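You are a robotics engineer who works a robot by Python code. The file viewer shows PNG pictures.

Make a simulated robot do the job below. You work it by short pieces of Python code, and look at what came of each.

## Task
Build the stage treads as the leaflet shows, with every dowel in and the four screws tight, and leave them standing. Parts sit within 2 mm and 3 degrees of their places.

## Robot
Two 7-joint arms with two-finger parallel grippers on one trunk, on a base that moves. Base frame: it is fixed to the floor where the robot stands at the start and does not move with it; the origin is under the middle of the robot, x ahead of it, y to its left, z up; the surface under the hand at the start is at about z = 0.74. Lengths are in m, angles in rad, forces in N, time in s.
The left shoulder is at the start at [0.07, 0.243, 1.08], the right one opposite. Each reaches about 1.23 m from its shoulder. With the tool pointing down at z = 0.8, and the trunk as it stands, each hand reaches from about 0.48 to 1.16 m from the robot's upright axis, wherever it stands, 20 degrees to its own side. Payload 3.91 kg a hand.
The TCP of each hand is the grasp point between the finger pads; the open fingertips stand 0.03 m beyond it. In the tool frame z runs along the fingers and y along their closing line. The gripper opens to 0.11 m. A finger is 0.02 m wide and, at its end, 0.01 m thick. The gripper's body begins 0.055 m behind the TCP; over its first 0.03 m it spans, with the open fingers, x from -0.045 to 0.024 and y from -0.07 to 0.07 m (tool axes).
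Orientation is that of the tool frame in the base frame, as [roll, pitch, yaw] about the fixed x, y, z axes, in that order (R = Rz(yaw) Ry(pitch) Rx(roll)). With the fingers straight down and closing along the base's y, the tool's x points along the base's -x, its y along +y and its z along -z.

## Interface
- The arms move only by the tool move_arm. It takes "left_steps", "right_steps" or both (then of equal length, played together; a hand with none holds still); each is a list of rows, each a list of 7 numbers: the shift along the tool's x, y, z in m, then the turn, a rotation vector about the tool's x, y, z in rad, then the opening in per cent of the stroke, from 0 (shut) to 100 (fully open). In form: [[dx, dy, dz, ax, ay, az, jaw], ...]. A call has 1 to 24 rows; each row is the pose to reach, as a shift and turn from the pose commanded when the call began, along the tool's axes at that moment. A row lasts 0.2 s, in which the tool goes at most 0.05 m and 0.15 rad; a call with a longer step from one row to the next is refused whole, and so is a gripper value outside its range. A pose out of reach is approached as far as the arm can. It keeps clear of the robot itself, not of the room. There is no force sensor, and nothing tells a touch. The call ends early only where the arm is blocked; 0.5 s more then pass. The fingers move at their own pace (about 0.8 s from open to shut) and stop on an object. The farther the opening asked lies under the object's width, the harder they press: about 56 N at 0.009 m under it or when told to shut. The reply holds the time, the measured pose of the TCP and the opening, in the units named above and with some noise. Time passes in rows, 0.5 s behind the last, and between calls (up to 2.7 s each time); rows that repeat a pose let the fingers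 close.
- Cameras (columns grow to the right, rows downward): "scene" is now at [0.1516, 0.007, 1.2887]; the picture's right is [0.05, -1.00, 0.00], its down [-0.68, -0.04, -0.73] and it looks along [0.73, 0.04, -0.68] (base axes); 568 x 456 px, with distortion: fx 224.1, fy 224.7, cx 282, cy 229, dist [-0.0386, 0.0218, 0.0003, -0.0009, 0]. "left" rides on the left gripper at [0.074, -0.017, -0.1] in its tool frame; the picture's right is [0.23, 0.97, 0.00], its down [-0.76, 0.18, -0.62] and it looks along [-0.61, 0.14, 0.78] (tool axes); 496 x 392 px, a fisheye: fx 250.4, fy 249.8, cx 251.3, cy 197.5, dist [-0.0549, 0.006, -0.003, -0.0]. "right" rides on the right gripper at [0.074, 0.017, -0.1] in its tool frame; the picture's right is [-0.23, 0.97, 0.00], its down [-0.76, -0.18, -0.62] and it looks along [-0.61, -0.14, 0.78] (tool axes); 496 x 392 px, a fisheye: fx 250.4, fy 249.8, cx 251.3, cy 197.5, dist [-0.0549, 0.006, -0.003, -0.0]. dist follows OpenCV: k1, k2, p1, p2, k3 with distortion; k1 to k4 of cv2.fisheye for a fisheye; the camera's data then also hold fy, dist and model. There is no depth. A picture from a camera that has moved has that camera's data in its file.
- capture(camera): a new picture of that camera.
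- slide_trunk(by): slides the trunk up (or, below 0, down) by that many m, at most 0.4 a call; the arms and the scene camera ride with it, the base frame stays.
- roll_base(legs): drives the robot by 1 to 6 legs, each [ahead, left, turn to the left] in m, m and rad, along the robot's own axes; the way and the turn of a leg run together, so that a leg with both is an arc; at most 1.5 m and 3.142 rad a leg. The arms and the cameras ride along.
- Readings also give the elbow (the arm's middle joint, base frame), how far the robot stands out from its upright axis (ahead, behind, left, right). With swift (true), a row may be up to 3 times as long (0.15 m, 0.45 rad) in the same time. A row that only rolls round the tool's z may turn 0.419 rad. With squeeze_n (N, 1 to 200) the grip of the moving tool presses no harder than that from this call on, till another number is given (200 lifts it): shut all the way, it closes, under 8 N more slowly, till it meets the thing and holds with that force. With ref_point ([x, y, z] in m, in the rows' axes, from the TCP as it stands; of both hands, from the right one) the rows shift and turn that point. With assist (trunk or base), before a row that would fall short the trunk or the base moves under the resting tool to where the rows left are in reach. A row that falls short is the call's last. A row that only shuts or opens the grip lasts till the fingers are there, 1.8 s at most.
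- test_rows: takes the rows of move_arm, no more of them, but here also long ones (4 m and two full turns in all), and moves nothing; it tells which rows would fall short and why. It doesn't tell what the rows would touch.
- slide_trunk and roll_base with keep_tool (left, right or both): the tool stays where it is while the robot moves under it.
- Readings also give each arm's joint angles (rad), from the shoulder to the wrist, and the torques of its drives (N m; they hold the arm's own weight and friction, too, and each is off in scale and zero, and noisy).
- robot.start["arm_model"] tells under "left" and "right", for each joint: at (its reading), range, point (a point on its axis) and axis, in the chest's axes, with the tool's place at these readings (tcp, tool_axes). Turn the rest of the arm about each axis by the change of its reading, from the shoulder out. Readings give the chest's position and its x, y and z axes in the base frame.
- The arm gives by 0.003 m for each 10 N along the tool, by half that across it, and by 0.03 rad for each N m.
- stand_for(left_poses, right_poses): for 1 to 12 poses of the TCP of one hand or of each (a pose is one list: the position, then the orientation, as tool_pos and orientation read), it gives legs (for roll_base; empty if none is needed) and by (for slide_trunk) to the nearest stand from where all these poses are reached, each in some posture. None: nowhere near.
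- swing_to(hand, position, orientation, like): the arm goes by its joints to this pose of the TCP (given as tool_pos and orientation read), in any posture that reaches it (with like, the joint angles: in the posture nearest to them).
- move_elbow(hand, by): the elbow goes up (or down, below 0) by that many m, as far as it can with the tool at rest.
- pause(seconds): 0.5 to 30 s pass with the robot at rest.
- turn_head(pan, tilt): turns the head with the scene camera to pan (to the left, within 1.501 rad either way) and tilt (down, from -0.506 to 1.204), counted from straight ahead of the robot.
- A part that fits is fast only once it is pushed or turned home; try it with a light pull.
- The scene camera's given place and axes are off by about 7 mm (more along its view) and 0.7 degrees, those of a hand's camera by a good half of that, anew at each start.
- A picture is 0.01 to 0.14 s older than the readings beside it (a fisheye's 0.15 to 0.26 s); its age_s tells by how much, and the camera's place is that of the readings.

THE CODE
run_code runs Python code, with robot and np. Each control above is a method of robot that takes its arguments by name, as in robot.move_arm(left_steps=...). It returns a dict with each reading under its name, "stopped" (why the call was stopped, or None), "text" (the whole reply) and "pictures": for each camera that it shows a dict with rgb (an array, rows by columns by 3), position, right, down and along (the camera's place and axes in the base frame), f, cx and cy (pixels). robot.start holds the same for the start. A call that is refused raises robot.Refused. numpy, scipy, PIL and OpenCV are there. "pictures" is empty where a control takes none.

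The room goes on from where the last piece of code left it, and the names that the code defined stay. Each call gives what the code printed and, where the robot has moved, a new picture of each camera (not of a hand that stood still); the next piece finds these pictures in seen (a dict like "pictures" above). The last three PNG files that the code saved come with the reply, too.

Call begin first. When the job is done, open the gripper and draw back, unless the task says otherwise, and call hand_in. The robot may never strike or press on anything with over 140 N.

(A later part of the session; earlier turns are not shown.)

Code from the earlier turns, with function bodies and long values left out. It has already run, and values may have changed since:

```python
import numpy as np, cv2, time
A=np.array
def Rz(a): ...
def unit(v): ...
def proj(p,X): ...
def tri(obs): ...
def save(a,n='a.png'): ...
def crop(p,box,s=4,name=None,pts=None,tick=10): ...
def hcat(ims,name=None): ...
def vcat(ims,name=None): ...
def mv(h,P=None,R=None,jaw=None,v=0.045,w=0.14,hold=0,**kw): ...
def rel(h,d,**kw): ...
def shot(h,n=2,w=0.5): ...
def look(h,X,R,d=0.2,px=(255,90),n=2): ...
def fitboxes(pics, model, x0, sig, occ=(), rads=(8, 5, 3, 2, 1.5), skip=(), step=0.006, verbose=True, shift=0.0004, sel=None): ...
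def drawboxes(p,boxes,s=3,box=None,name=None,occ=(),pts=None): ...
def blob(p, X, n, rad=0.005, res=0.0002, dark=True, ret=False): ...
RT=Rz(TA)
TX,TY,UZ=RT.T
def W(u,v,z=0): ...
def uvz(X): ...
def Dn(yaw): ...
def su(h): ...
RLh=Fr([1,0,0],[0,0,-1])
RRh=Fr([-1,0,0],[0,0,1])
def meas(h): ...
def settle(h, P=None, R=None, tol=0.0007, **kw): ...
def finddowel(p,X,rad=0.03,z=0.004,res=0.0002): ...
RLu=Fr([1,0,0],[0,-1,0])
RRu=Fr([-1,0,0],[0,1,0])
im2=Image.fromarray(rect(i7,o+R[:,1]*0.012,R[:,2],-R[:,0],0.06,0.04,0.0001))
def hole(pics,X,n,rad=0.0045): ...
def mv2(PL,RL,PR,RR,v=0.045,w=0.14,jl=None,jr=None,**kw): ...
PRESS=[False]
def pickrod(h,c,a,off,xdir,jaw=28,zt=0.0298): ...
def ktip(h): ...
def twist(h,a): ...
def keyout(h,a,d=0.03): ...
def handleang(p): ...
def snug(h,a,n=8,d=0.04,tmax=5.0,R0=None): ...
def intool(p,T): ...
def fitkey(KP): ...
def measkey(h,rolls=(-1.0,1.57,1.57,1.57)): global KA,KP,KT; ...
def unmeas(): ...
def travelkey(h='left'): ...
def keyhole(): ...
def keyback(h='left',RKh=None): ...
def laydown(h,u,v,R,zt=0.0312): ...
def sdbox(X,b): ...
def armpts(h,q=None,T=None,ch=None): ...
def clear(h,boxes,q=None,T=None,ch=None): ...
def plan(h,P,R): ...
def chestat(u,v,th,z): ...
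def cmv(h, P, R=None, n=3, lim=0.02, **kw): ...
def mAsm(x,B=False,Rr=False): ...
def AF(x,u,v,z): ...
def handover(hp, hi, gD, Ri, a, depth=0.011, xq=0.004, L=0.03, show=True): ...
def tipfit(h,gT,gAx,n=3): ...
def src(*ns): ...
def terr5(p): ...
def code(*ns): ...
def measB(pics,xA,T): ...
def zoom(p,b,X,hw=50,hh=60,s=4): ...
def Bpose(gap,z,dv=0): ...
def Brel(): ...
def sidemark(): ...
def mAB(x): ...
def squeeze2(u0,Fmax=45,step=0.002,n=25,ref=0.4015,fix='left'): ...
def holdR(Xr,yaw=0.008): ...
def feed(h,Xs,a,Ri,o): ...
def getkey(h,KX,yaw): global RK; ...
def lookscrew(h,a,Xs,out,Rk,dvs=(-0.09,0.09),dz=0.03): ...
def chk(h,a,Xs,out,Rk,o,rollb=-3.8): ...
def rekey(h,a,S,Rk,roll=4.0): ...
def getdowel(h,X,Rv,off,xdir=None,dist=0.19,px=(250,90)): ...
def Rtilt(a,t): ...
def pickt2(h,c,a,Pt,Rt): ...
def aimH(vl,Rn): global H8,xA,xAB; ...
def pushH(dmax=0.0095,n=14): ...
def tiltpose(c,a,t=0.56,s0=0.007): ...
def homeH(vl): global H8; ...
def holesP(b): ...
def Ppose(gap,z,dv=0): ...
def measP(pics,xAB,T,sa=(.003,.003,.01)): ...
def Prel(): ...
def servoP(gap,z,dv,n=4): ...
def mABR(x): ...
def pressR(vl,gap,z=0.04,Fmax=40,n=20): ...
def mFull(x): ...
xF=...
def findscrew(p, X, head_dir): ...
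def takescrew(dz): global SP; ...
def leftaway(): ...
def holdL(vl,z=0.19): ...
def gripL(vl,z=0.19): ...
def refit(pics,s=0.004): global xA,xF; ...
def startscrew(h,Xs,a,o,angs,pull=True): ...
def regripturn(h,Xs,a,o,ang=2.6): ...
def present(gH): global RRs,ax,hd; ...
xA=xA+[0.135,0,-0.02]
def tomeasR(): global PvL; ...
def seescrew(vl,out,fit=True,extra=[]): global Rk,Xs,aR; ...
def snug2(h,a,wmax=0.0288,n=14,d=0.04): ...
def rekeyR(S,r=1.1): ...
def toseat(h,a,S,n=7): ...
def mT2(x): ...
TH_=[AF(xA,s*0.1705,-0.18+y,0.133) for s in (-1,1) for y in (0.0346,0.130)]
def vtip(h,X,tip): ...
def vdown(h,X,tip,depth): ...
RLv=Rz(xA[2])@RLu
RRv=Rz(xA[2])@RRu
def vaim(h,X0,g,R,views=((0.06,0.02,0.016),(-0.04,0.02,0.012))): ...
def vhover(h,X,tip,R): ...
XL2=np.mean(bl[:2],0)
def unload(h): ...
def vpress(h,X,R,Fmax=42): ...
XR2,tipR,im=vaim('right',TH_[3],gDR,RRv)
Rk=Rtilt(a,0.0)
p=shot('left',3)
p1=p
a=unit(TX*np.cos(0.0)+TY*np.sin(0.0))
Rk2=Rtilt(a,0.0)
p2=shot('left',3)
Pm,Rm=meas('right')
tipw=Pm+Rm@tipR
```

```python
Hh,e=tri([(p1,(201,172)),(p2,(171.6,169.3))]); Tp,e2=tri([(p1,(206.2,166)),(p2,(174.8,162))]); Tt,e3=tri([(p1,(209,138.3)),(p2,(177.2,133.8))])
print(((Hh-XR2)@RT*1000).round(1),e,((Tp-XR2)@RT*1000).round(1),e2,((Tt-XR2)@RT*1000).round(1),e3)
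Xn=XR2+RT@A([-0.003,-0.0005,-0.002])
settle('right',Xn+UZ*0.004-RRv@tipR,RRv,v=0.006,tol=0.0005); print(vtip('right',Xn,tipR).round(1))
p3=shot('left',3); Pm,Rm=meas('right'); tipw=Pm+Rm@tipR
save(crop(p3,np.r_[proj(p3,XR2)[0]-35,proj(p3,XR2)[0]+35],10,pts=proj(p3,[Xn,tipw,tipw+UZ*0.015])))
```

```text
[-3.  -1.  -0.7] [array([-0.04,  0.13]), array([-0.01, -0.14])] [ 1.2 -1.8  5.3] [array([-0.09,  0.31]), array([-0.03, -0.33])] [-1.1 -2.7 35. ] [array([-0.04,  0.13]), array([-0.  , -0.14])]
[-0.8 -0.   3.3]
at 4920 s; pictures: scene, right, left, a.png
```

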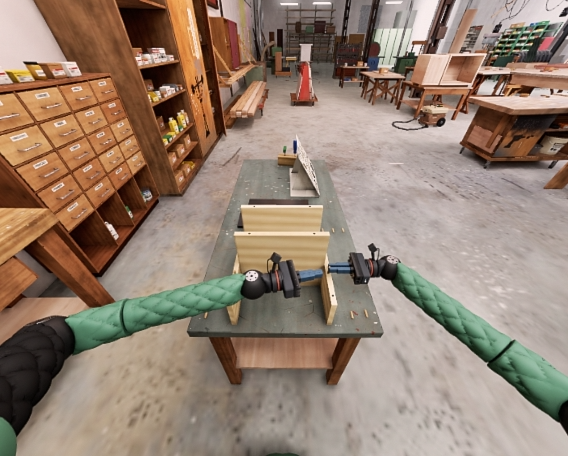

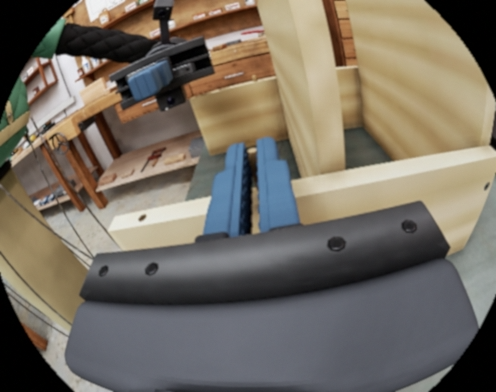

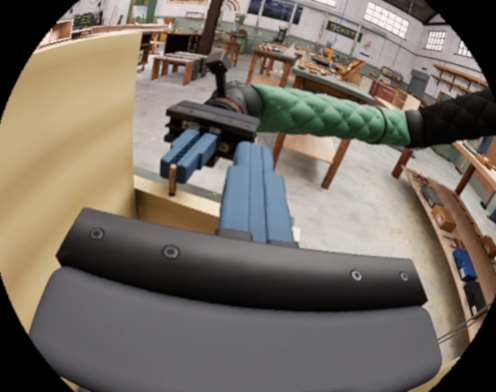

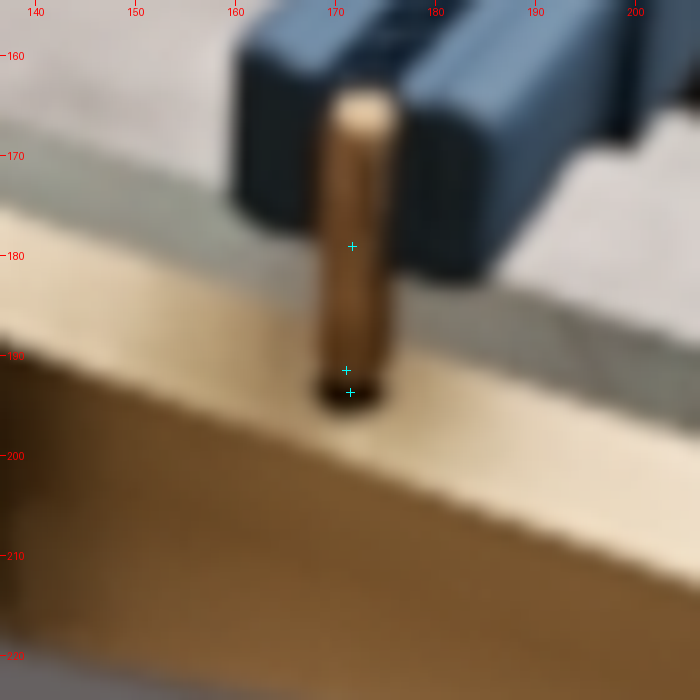

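```python
Xn=XR2+RT@A([-0.0033,-0.0003,-0.002])
ok=vdown('right',Xn,tipR,0.010); print(ok); su('right')
p3=shot('left',3); save(crop(p3,np.r_[proj(p3,XR2)[0]-35,proj(p3,XR2)[0]+35],10))
```

```text
[ 1.  -0.3  1.3] F-0 | [-0.7 -0.8 -0.7] F-0 | [-0.6 -0.  -2.6] F-1 | [-1.6  0.3 -3.4] F1 | [ 0.2  0.4 -4.3] F4 | [ 0.  0. -4.] F6 | [ 0.2  0.4 -7.7] F6 | [-0.   0.1 -8.1] F9 | [ 0.3 -1.2 -9.5] F8 | [  0.6  -0.9 -10.4] F9
True
right uvz [ 0.1808 -0.5917  0.1468] err mm [ 0.6 -0.8  3.9] deg [-0.09  0.04 -0.35] w 0.0061 q [ 0.34  0.8  -0.64  1.71  2.43 -1.03  1.52]
at 4932 s; pictures: scene, right, a.png
```

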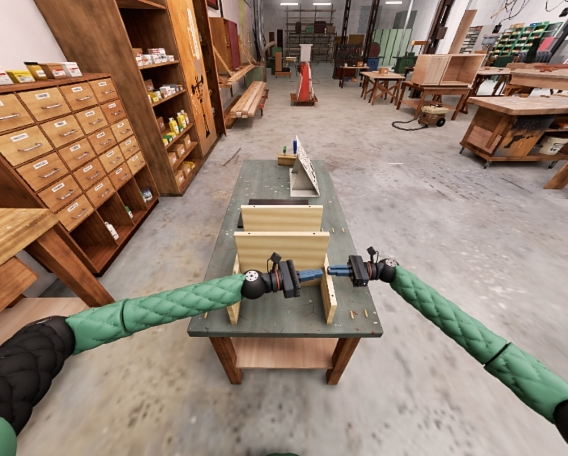

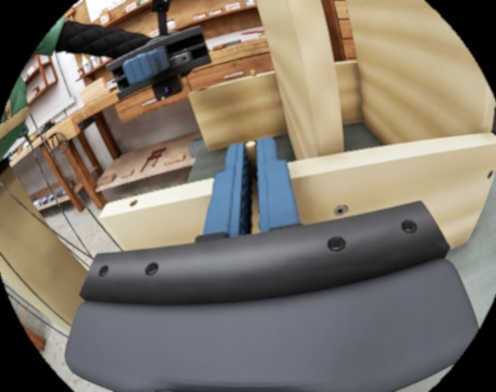

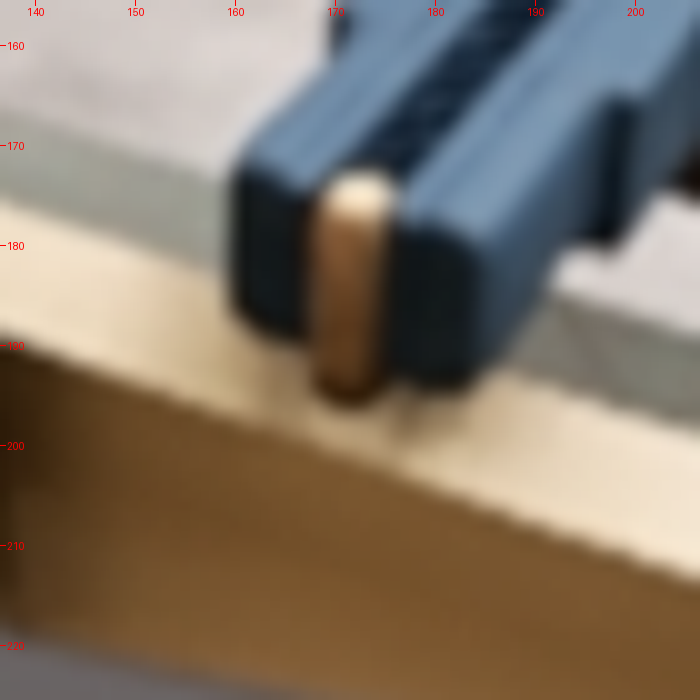

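```python
XR2=Xn.copy()
im=vpress('right',XR2,RRv); PRESS[0]=False
p3=shot('left',3); save(hcat([im,crop(p3,np.r_[proj(p3,XR2)[0]-25,proj(p3,XR2)[0]+25],6,pts=proj(p3,[XR2+UZ*s for s in (0,0.01,0.02)]))]))
```

```text
24.0 F0 | 23.4 F8 | 21.9 F15 | 21.2 F18 | 18.8 F22 | 17.2 F24 | 15.3 F28 | 15.5 F34 | 12.5 F38 | 12.3 F41 | 10.9 F43 [ 0.4  0.6 10.9]
at 4957 s; pictures: scene, right, a.png
```

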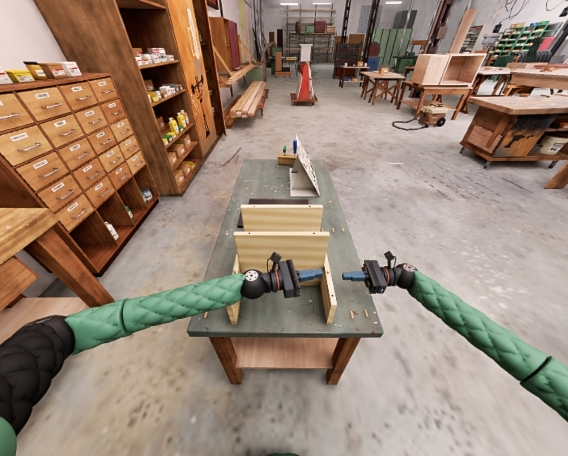

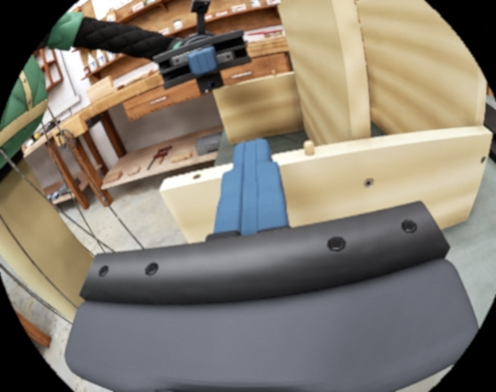

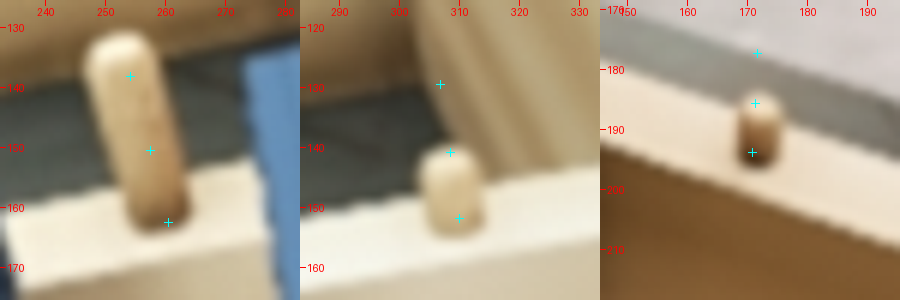

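```python
import inspect
cmv('left',W(0.0,-0.72,0.25),Rtilt(unit(TX*np.cos(0.4)+TY*np.sin(0.4)),0),n=2)
cmv('left',W(-0.3,-0.66,0.25),RLu,n=3)
mv('right',W(0.3,-0.65,0.24),RRu)
mv2(W(-0.36,-0.62,0.27),RLh,W(0.34,-0.62,0.27),RRh); mv2(W(-0.32,-0.69,0.25),Dn(np.pi/2),W(0.32,-0.69,0.25),Dn(np.pi/2)); su('left'); su('right')
pl=look('left',W(-0.3,-0.69,0.004),Dn(np.pi/2),0.19,(250,90)); pr=look('right',W(0.3,-0.69,0.004),Dn(np.pi/2),0.19,(250,90))
fl=finddowel(pl,W(-0.3,-0.69)); fr=finddowel(pr,W(0.3,-0.69)); fr2=finddowel(pr,W(0.245,-0.69))
for f in (fl,fr,fr2): print(None if f is None else (uvz(f[0]),(f[1]@RT).round(2),f[2]))
```

```text
left clear {} q [ 0.69  0.89 -1.31  2.27  2.43  0.13  1.58]
left clear {} q [ 0.18  1.03 -0.42  1.92  2.56 -1.06  1.56]
left uvz [-0.3191 -0.6897  0.2498] err mm [ 0.9  0.3 -0.2] deg [0.06 0.21 0.13] w 0.0001 q [ 0.62  1.02 -0.71  2.25  1.2  -1.83  0.97]
right uvz [ 0.3196 -0.6906  0.2507] err mm [-0.4 -0.6  0.7] deg [ 0.    0.15 -0.21] w 0.0000 q [ 0.58  1.06 -0.66  2.24  1.22 -1.81  0.94]
(array([-0.2993, -0.6843,  0.004 ]), array([-0.01,  1.  ,  0.  ]), array([0.0303, 0.0082]))
(array([ 0.2997, -0.6792,  0.004 ]), array([0., 1., 0.]), array([0.0304, 0.0083]))
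(array([ 0.2441, -0.6848,  0.004 ]), array([-0.01,  1.  ,  0.  ]), array([0.0307, 0.0093]))
at 4974 s; pictures: scene, right, left
```

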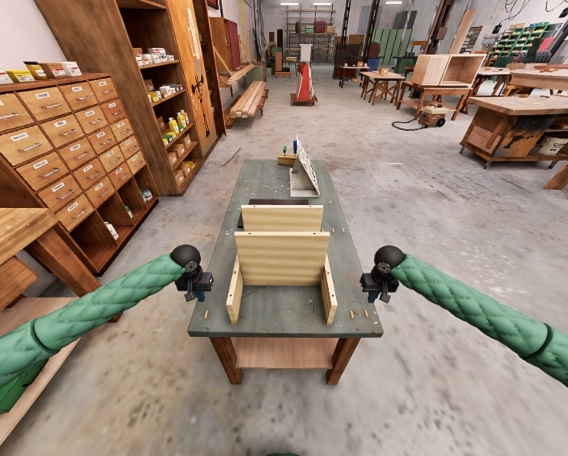

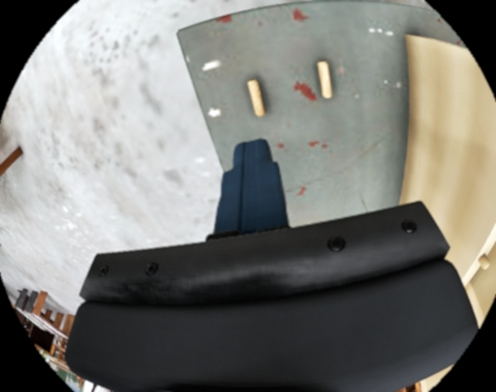

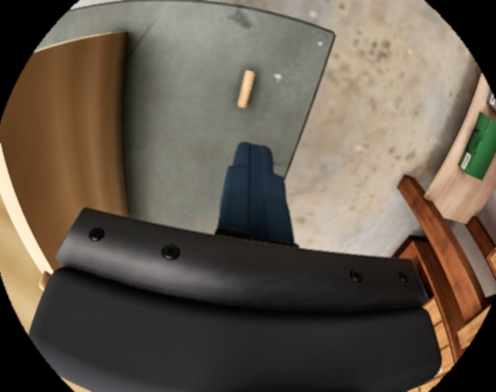

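```python
D2=Dn(np.pi/2)
gDL=pickrod('left',fl[0],fl[1],0.011,D2[:,0]); gDR=pickrod('right',fr[0],fr[1],0.011,D2[:,0])
mv2(W(-0.33,-0.68,0.25),D2,W(0.33,-0.68,0.25),D2); mv2(W(-0.36,-0.66,0.27),RLh,W(0.34,-0.66,0.27),RRh); mv2(W(-0.3,-0.68,0.21),RLu,W(0.27,-0.68,0.21),RRu); su('left'); su('right')
XL1,tipL,im1=vaim('left',TH_[0],gDL,RLv,views=((0.045,0.02,0.016),(-0.04,0.02,0.012)))
XR1,tipR,im2=vaim('right',TH_[2],gDR,RRv,views=((0.045,0.02,0.016),(-0.04,0.02,0.012)))
vcat([im1,im2],'a.png'); print(((XL2-TH_[1])@RT*1000).round(1),((XR2-TH_[3])@RT*1000).round(1))
```

```text
left uvz [-0.2975 -0.6956  0.0293] err mm [ 1.6 -0.2 -0.5] deg [-0.23 -0.15 -0.03] w 0.0062 q [ 0.42  0.92 -0.88  2.05  0.89 -1.56  0.9 ]
held [-0.0121  0.0015  0.0255] w 0.0062
right uvz [ 0.2986 -0.6912  0.0305] err mm [-1.  -1.   0.7] deg [ 0.17 -0.03 -0.06] w 0.0059 q [ 0.39  0.96 -0.83  2.05  0.9  -1.54  0.86]
held [-0.012  -0.0011  0.0268] w 0.0059
left uvz [-0.2997 -0.6802  0.2085] err mm [ 0.3 -0.2 -1.5] deg [ 0.05 -0.   -0.17] w 0.0062 q [ 0.13  1.04 -0.47  1.9   2.59 -1.06  1.46]
right uvz [ 0.2687 -0.6827  0.2086] err mm [-1.3 -2.7 -1.4] deg [ 0.33  0.05 -0.09] w 0.0059 q [ 0.12  1.03 -0.46  1.92  2.58 -1.03  1.46]
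n 148 med|r| 0.24 inl 0.99 shifts mm [-0.   0.1  0.1 -0.  -0.2 -0.2]
model [-3.9 -2.  -0.8] tri [-8.9 -1.   2.3] blobs [array([-5.3, -2.3, -0.8]), array([-3.8, -0.2, -0.8])]
Traceback (most recent call last):
  File "code272", line 4, in <module>
    XL1,tipL,im1=vaim('left',TH_[0],gDL,RLv,views=((0.045,0.02,0.016),(-0.04,0.02,0.012)))
                 ~~~~^^^^^^^^^^^^^^^^^^^^^^^^^^^^^^^^^^^^^^^^^^^^^^^^^^^^^^^^^^^^^^^^^^^^^
  File "code255", line 10, in vaim
    assert np.linalg.norm(bl[0]-bl[1])<0.0022 and np.linalg.norm(np.mean(bl,0)-Xm)<0.003
           ^^^^^^^^^^^^^^^^^^^^^^^^^^^^^^^^^^^^^^^^^^^^^^^^^^^^^^^^^^^^^^^^^^^^^^^^^^^^^
AssertionError
at 4999 s; pictures: scene, right, left
```

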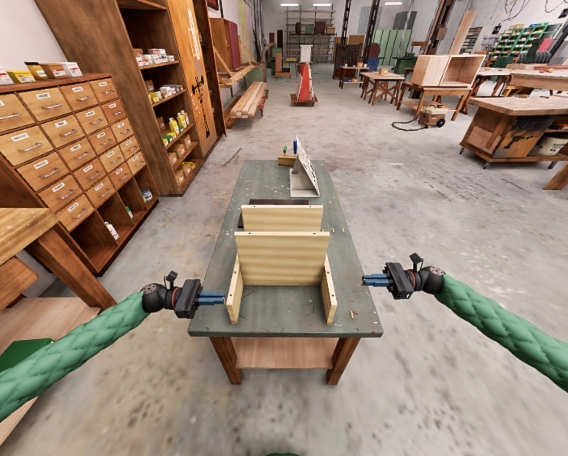

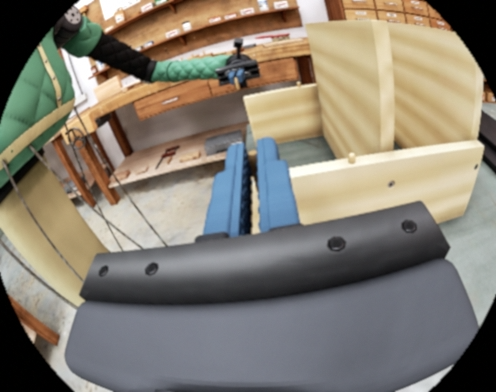

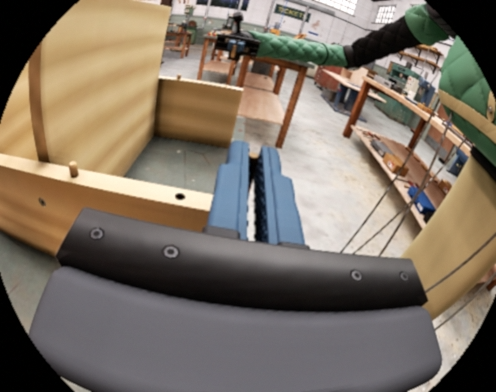

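```python
print(((XL2-TH_[1])@RT*1000).round(1),((XR2-TH_[3])@RT*1000).round(1))
def vaim(h,X0,g,R,views=((0.06,0.02,0.016),(-0.04,0.02,0.012)),chk=True):
    global VP
    tip=A([g[0]-0.015,-0.0004,g[2]]); z=R[:,2]; ps=[]; ey=Rz(xA[2])@TY
    for dv,dz,bk in views:
        mv(h,X0+UZ*dz-z*bk+ey*dv-R@tip,R); ps.append(shot(h,3))
    VP=ps
    x=fitboxes(ps,lambda x:[(c+UZ*x[3],r,d) for c,r,d in mFull(np.r_[x[:3],xF[3:]])],np.r_[xA,0],[.003,.003,.01,.0007],rads=(4,3,2,1.5),sel=lambda X,ip: np.linalg.norm(X-X0,axis=1)<0.17,shift=0.0003)
    l=(X0-AF(xA,0,0,0))@(Rz(xA[2])@RT); Xm=AF(x[:3],*l)+UZ*x[3]
    Xt,e=hole(ps,Xm,UZ,0.0045); bl=[blob(p,Xm,UZ,0.0045) for p in ps]
    print('x',x,'model',((Xm-X0)@RT*1000).round(1),'tri',((Xt-X0)@RT*1000).round(1),'blobs',[((b-X0)@RT*1000).round(1) for b in bl])
    im=hcat([crop(p,np.r_[proj(p,Xm)[0]-[20,14],proj(p,Xm)[0]+[20,14]],9,pts=proj(p,[Xm+TX*s for s in (-0.009,0,0.009)])) for p in ps])
    if chk: assert np.linalg.norm(bl[0]-bl[1])<0.0022 and np.linalg.norm(np.mean(bl,0)-Xm)<0.003
    return np.mean(bl,0),tip,im
XL1,tipL,im1=vaim('left',TH_[0],gDL,RLv,views=((-0.04,0.02,0.016),(0.06,0.02,0.024)),chk=False); pl=VP
XR1,tipR,im2=vaim('right',TH_[2],gDR,RRv,views=((0.06,0.02,0.02),(-0.04,0.02,0.012)),chk=False); pr=VP
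vcat([im1,im2],'a.png'); vcat([drawboxes(pl[0],mFull(xF),2),drawboxes(pr[1],mFull(xF),2)],'b.png');
```

```text
[-2.3  0.2 -0.6] [-2.4  0.9 -1.7]
n 147 med|r| 0.22 inl 0.99 shifts mm [-0.  -0.1 -0.1 -0.   0.1  0. ]
x [-0.0186 -0.5447  0.0006 -0.0006] model [-4.2 -1.9 -0.6] tri [-4.   0.8 -0.4] blobs [array([-4. ,  0.8, -0.6]), array([-3.4,  0.6, -0.6])]
n 150 med|r| 0.15 inl 0.98 shifts mm [-0.   0.1  0.1  0.  -0.1 -0.1]
x [-0.0151 -0.5436  0.0002 -0.0003] model [-0.7 -1.3 -0.3] tri [-2.6  1.  -2.3] blobs [array([-0.7,  2.1, -0.3]), array([ 0.4,  0.5, -0.3])]
at 5005 s; pictures: scene, right, left, a.png, b.png
```

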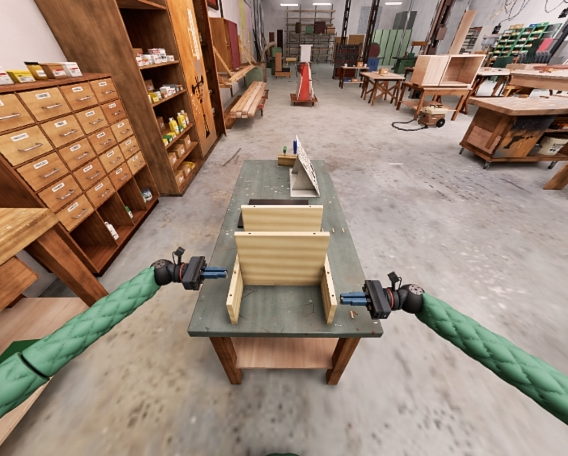

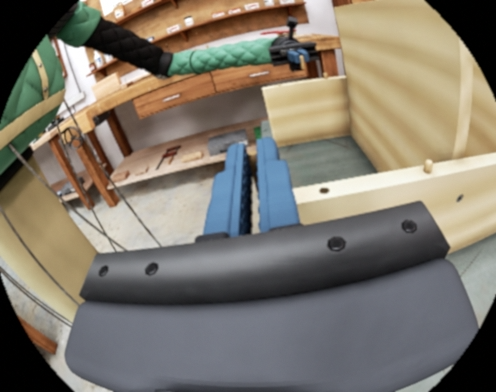

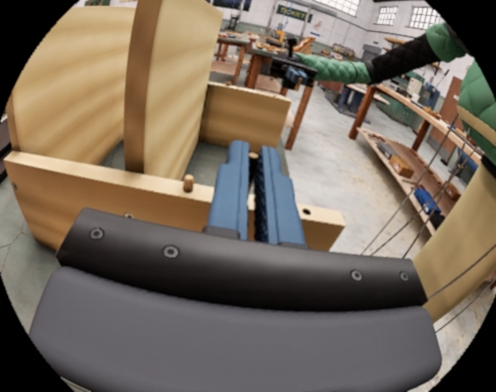

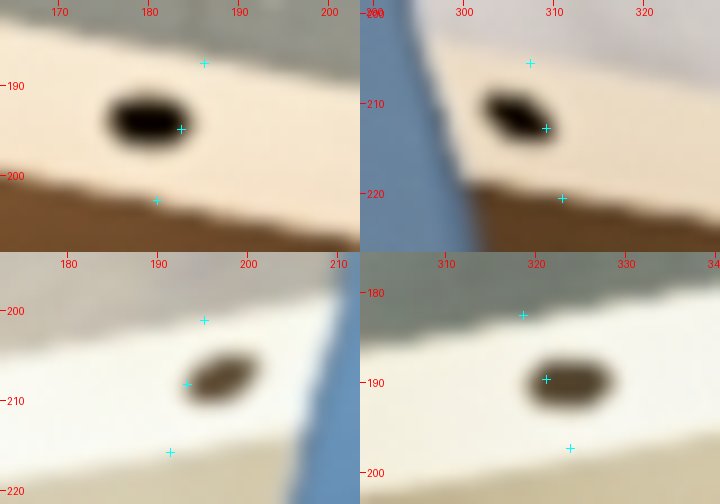

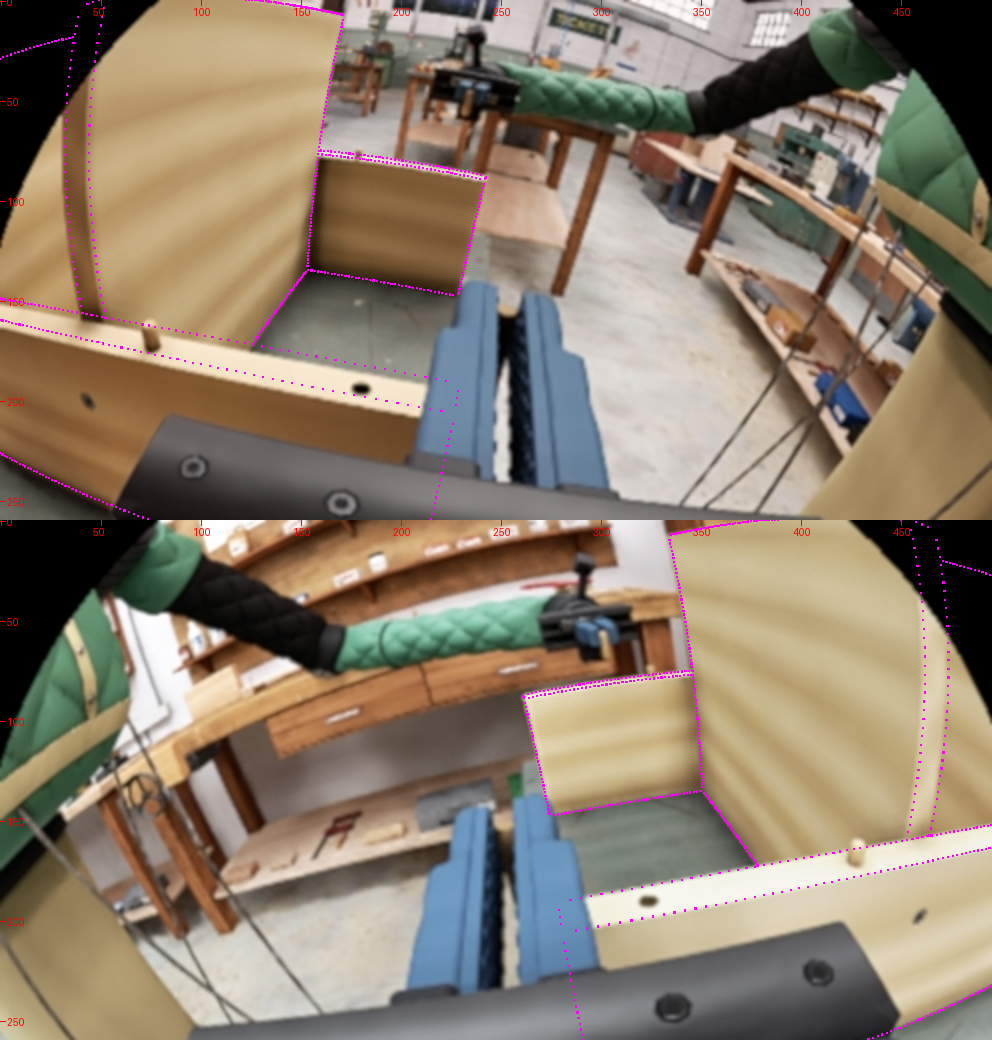

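```python
XL1=TH_[0]+RT@A([-0.0036,0.0007,-0.0005]); XR1=TH_[2]+RT@A([-0.0024,0.0009,-0.0015])
vhover('left',XL1,tipL,RLv); okL=vdown('left',XL1,tipL,0.009); print(okL); unload('left')
if not okL: rel('left',UZ*0.005,v=0.006)
vhover('right',XR1,tipR,RRv); okR=vdown('right',XR1,tipR,0.009); print(okR); unload('right')
if not okR: rel('right',UZ*0.005,v=0.006)
```

```text
hover [ 0.3 -1.1  5.5]
[0.7 0.5 3.2] F1 | [0.2 0.5 1.6] F-1 | [-0.5  0.3 -0.7] F-1 | [-0.8 -0.1 -1.7] F-2 | [-0.2  0.4 -2.9] F-0 | [ 0.4  0.4 -5. ] F1 | [-0.1  0.4 -5.6] F1 | [-0.6 -0.3 -8.5] F6 | [-1.2  1.1 -9.3] F8
True
hover [ 0.7 -0.1  5.8]
[0.4 0.5 2.9] F-1 | [0.8 0.2 1. ] F0 | [-1.   0.3 -1.3] F0 | [-0.1 -0.8 -1. ] F7 | [-1.   0.3 -0.4] F14
False
at 5033 s; pictures: scene, right, left
```

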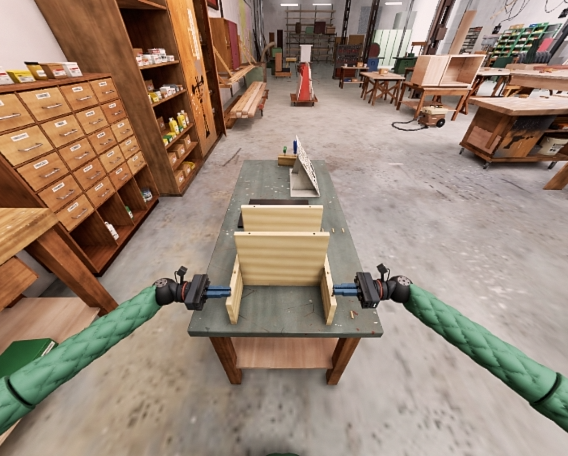

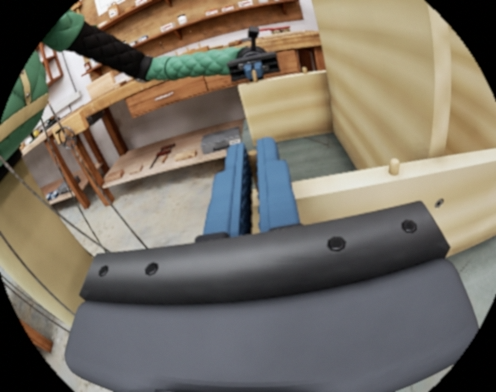

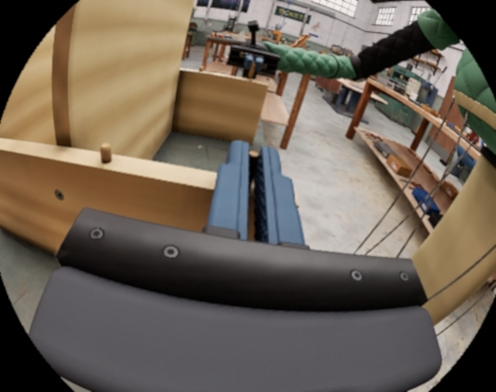

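```python
im=vpress('left',XL1,RLv,Fmax=41); PRESS[0]=False
cmv('left',W(-0.26,-0.76,0.22),RLv,n=2)
Rk=Rtilt(unit(TX*np.cos(1.0)+TY*np.sin(1.0)),0.0)
cmv('left',W(-0.05,-0.80,0.22),Rk,n=3)
cmv('left',W(0.135,-0.785,0.19),Rk,n=2)
def side_view(hc,h,X,tip):
    p=shot(hc,3); Pm,Rm=meas(h); tw=Pm+Rm@tip; print('model tip-X',((tw-X)@RT*1000).round(1),'cam',uvz(p['position']),proj(p,[X,tw]).round(1).tolist())
    return p,crop(p,np.r_[proj(p,X)[0]-[22,38],proj(p,X)[0]+[22,12]],10,pts=proj(p,[X,tw,tw+UZ*0.03]))
p1,i1=side_view('left','right',XR1,tipR)
cmv('left',W(0.09,-0.76,0.2),Rtilt(unit(TX*np.cos(0.3)+TY*np.sin(0.3)),0.1),n=3)
p2,i2=side_view('left','right',XR1,tipR)
vcat([im,hcat([i1,i2])],'a.png');
```

```text
23.3 F-3 | 20.7 F1 | 20.5 F10 | 19.7 F18 | 17.7 F20 | 15.7 F25 | 14.7 F31 | 12.5 F36 | 11.0 F42 [ 1.6  0.7 11. ]
left clear {} q [-0.03  1.08 -0.4   2.09  2.57 -0.93  1.45]
left clear {} q [ 0.09  0.79 -1.01  2.45  2.29  0.68  1.26]
left clear {} q [ 0.18  0.39 -1.16  2.23  2.28  0.78  1.08]
model tip-X [0.6 0.9 4.8] cam [ 0.068  -0.8612  0.2615] [[194.4, 168.4], [195.2, 163.5]]
left clear {} q [ 0.8   0.73 -1.52  2.21  2.74  0.22  1.24]
model tip-X [0.3 0.9 5. ] cam [-0.003  -0.7721  0.2799] [[180.7, 169.4], [180.3, 164.7]]
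at 5067 s; pictures: scene, right, left, a.png
```

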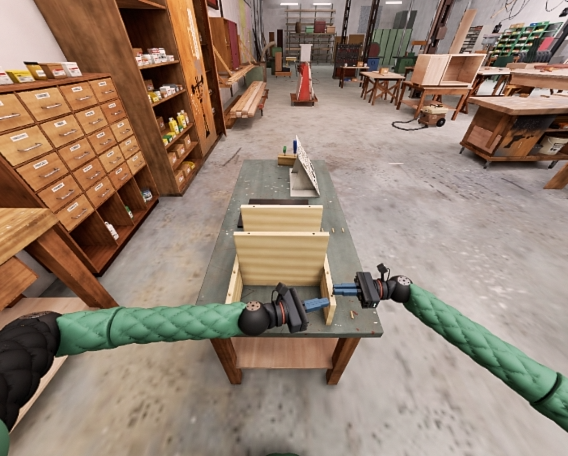

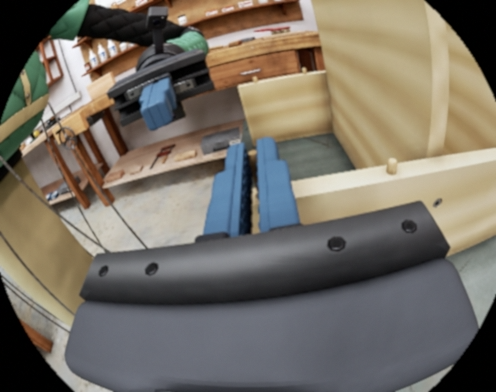

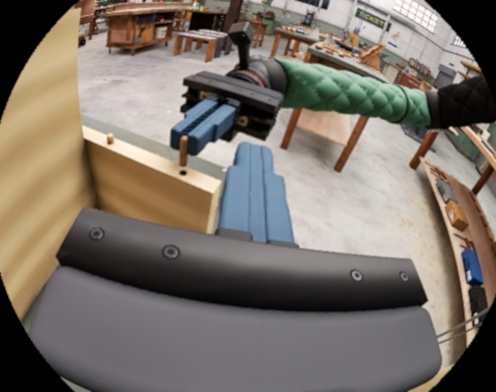

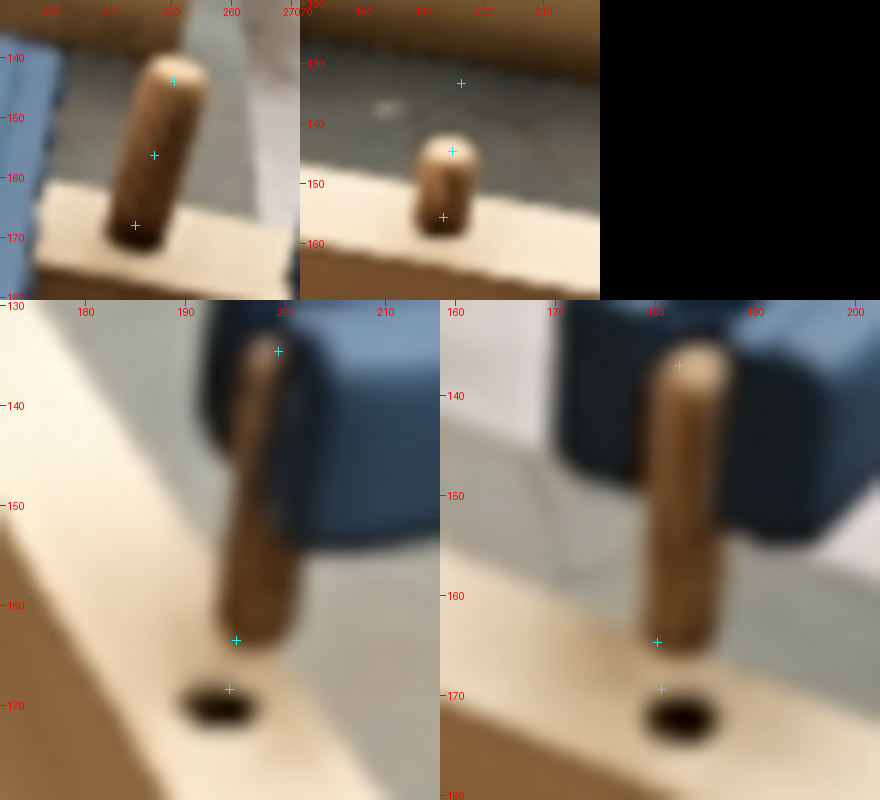

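```python
Hh,e=tri([(p1,(193.4,170.2)),(p2,(182.6,172.3))]); Tp,e2=tri([(p1,(197.2,162.2)),(p2,(182.7,163.6))])
print(((Hh-XR1)@RT*1000).round(1),e,((Tp-XR1)@RT*1000).round(1),e2)
dd=(Hh-Tp)@RT+A([0.00045,0.0009,0]); print(dd*1000)
XR1b=XR1+RT@A([dd[0],dd[1],-0.001])
settle('right',XR1b+UZ*0.004-RRv@tipR,RRv,v=0.006,tol=0.0005); p3,i3=side_view('left','right',XR1b,tipR)
ok=vdown('right',XR1b,tipR,0.010); print(ok); unload('right'); p4,i4=side_view('left','right',XR1b,tipR); hcat([i3,i4],'a.png');
```

```text
[-2.8 -3.7  0.6] [array([-0.17,  0.3 ]), array([ 0.03, -0.35])] [ 1.3 -1.   6.9] [array([-0.22,  0.39]), array([ 0.04, -0.45])]
[-3.6562 -1.8147 -6.2978]
model tip-X [-0.3 -1.5  3.7] cam [-0.0033 -0.772   0.2803] [[180.5, 173.2], [181.8, 170.7]]
[0.2 0.8 3.6] F-1 | [-0.1 -0.3  0.8] F-1 | [ 0.4 -1.   0.1] F-1 | [ 0.7  0.2 -3.4] F-2 | [ 0.8 -0.1 -3.7] F0 | [-0.7 -0.5 -6.3] F2 | [ 0.5 -0.5 -8.4] F-3 | [-0.2 -0.5 -9.9] F2 | [  1.1  -1.2 -12.6] F-1
True
model tip-X [  0.9  -1.8 -11.8] cam [-0.0033 -0.7721  0.2804] [[180.3, 173.3], [181.9, 182.9]]
at 5082 s; pictures: scene, right, a.png
```

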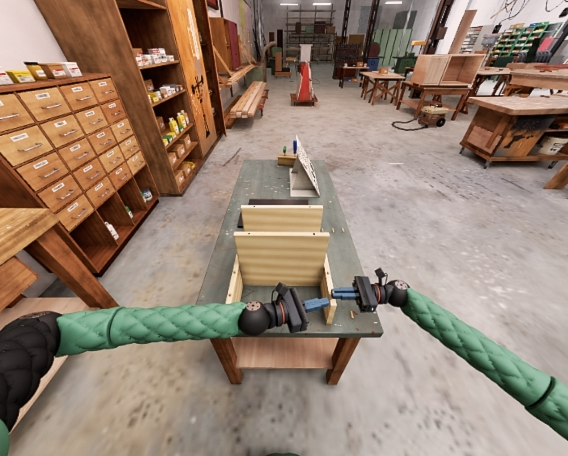

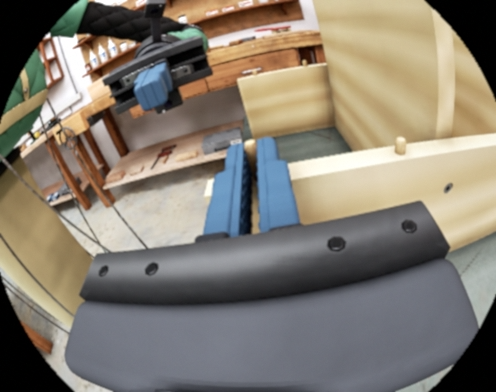

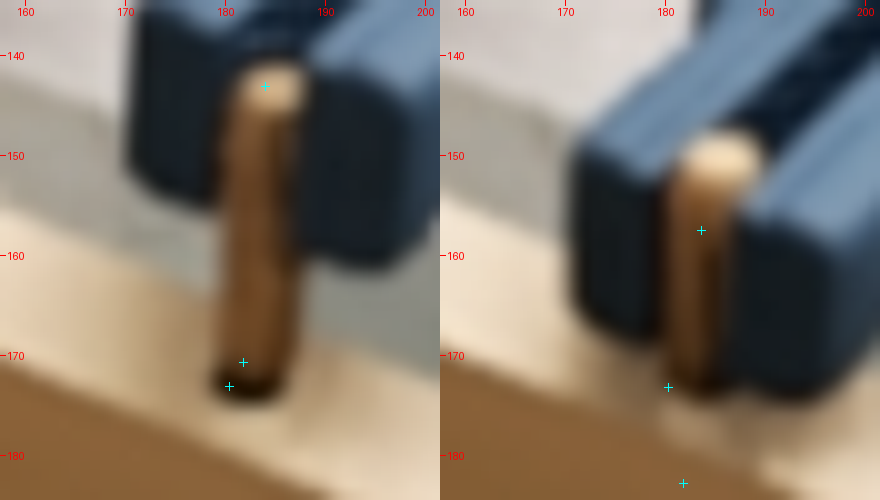

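```python
su('right')
im=vpress('right',XR1b+RT@A([0.001,0,0]),RRv,Fmax=42); PRESS[0]=False
p4,i4=side_view('left','right',XR1b,tipR); hcat([im,i4],'a.png');
```

```text
right uvz [ 0.1779 -0.69    0.1454] err mm [ 0.8 -2.2  0.6] deg [-0.14  0.17  0.11] w 0.0059 q [ 0.15  0.89 -0.58  1.91  2.44 -0.94  1.48]
25.4 F5 | 23.5 F12 | 22.5 F17 | 20.9 F20 | 18.9 F25 | 16.8 F29 | 14.9 F33 | 13.4 F38 | 12.7 F42 | 10.4 F45 [-1.2  1.  10.4]
model tip-X [ 44.4 -39.9   0.4] cam [-0.0028 -0.7716  0.28  ] [[180.7, 173.2], [237.9, 163.0]]
at 5106 s; pictures: scene, right, a.png
```

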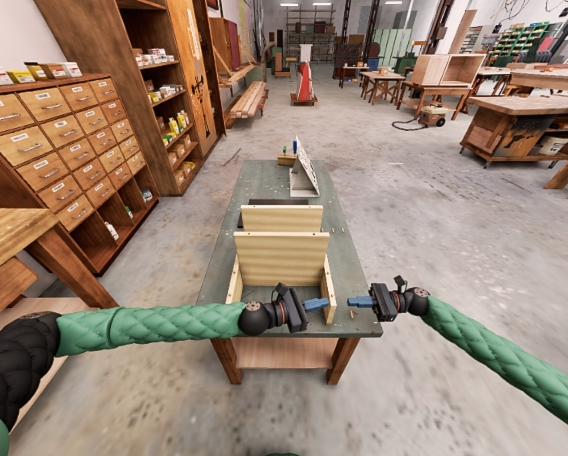

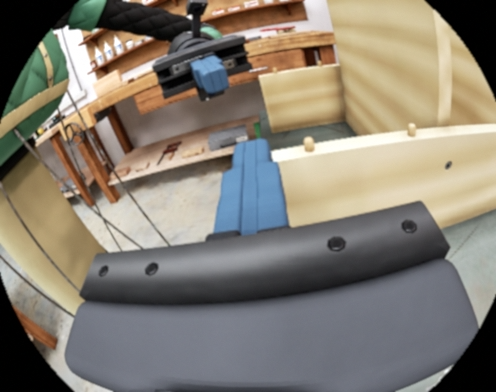

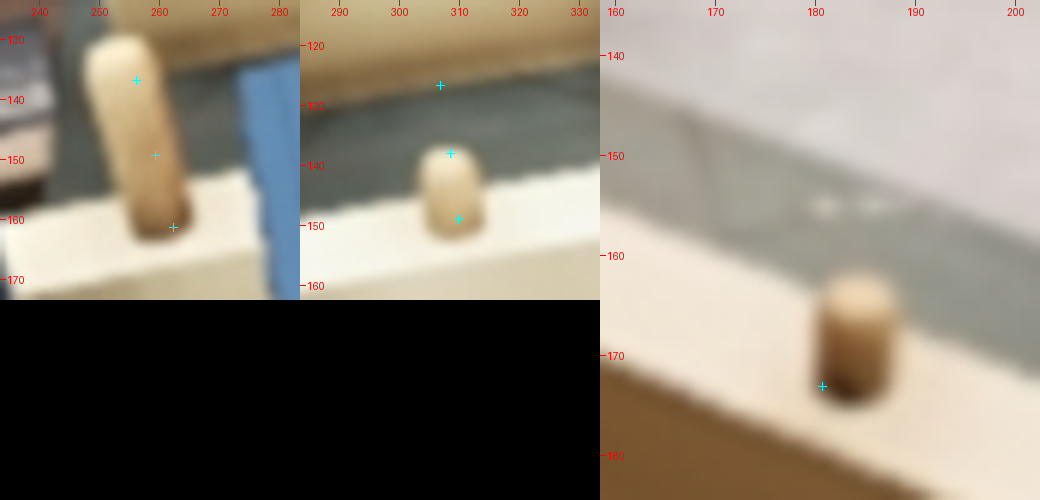

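```python
cmv('left',W(0.0,-0.78,0.27),Rtilt(unit(TX*np.cos(0.4)+TY*np.sin(0.4)),0),n=2)
cmv('left',W(-0.3,-0.68,0.27),RLu,n=3); mv('right',W(0.3,-0.68,0.24),RRu)
mv2(W(-0.36,-0.64,0.27),RLh,W(0.34,-0.64,0.27),RRh); mv2(W(-0.34,-0.66,0.36),D2,W(0.32,-0.66,0.36),D2)
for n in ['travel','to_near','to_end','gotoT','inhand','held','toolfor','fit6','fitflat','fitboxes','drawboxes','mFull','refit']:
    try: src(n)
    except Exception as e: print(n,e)
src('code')
```

```text
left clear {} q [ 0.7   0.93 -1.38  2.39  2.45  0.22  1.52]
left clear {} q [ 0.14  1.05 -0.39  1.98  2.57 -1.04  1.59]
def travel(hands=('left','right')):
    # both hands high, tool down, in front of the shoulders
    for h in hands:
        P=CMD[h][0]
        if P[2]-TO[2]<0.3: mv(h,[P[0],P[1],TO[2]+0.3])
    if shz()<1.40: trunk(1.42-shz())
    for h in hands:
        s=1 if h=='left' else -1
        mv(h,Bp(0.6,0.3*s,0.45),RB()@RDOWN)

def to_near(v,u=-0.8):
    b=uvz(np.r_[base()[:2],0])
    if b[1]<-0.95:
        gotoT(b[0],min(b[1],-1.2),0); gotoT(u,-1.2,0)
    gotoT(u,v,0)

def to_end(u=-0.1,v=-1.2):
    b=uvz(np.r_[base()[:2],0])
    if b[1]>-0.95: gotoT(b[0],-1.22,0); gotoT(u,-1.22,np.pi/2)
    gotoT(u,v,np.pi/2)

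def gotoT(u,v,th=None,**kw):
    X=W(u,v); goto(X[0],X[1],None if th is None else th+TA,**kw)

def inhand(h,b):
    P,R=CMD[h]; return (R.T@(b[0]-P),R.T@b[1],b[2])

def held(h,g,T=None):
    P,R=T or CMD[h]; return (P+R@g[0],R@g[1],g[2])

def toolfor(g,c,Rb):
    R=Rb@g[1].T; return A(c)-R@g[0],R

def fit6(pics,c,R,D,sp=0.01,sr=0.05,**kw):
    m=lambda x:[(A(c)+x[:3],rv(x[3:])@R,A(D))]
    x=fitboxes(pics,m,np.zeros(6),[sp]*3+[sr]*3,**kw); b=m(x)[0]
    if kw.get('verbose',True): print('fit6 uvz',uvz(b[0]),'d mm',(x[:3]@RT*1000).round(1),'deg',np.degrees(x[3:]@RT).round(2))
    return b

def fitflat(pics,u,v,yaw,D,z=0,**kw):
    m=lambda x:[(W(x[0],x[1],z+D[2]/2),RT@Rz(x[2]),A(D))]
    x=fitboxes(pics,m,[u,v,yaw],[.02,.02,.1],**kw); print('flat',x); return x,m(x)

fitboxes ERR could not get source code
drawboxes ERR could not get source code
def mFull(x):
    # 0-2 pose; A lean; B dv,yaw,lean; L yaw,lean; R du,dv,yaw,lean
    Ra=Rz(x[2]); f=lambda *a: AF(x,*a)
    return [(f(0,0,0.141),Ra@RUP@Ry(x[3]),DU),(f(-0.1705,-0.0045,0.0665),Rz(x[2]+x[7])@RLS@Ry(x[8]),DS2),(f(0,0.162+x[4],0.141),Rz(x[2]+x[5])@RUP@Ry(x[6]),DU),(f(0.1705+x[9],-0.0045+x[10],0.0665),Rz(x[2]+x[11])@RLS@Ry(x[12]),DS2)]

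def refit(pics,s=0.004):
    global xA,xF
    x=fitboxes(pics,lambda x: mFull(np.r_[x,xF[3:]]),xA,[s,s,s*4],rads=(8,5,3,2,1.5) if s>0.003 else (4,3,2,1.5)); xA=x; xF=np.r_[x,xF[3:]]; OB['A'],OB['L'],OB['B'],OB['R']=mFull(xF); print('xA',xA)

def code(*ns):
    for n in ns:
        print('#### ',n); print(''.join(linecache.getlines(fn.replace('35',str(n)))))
at 5120 s; pictures: scene, right, left
```

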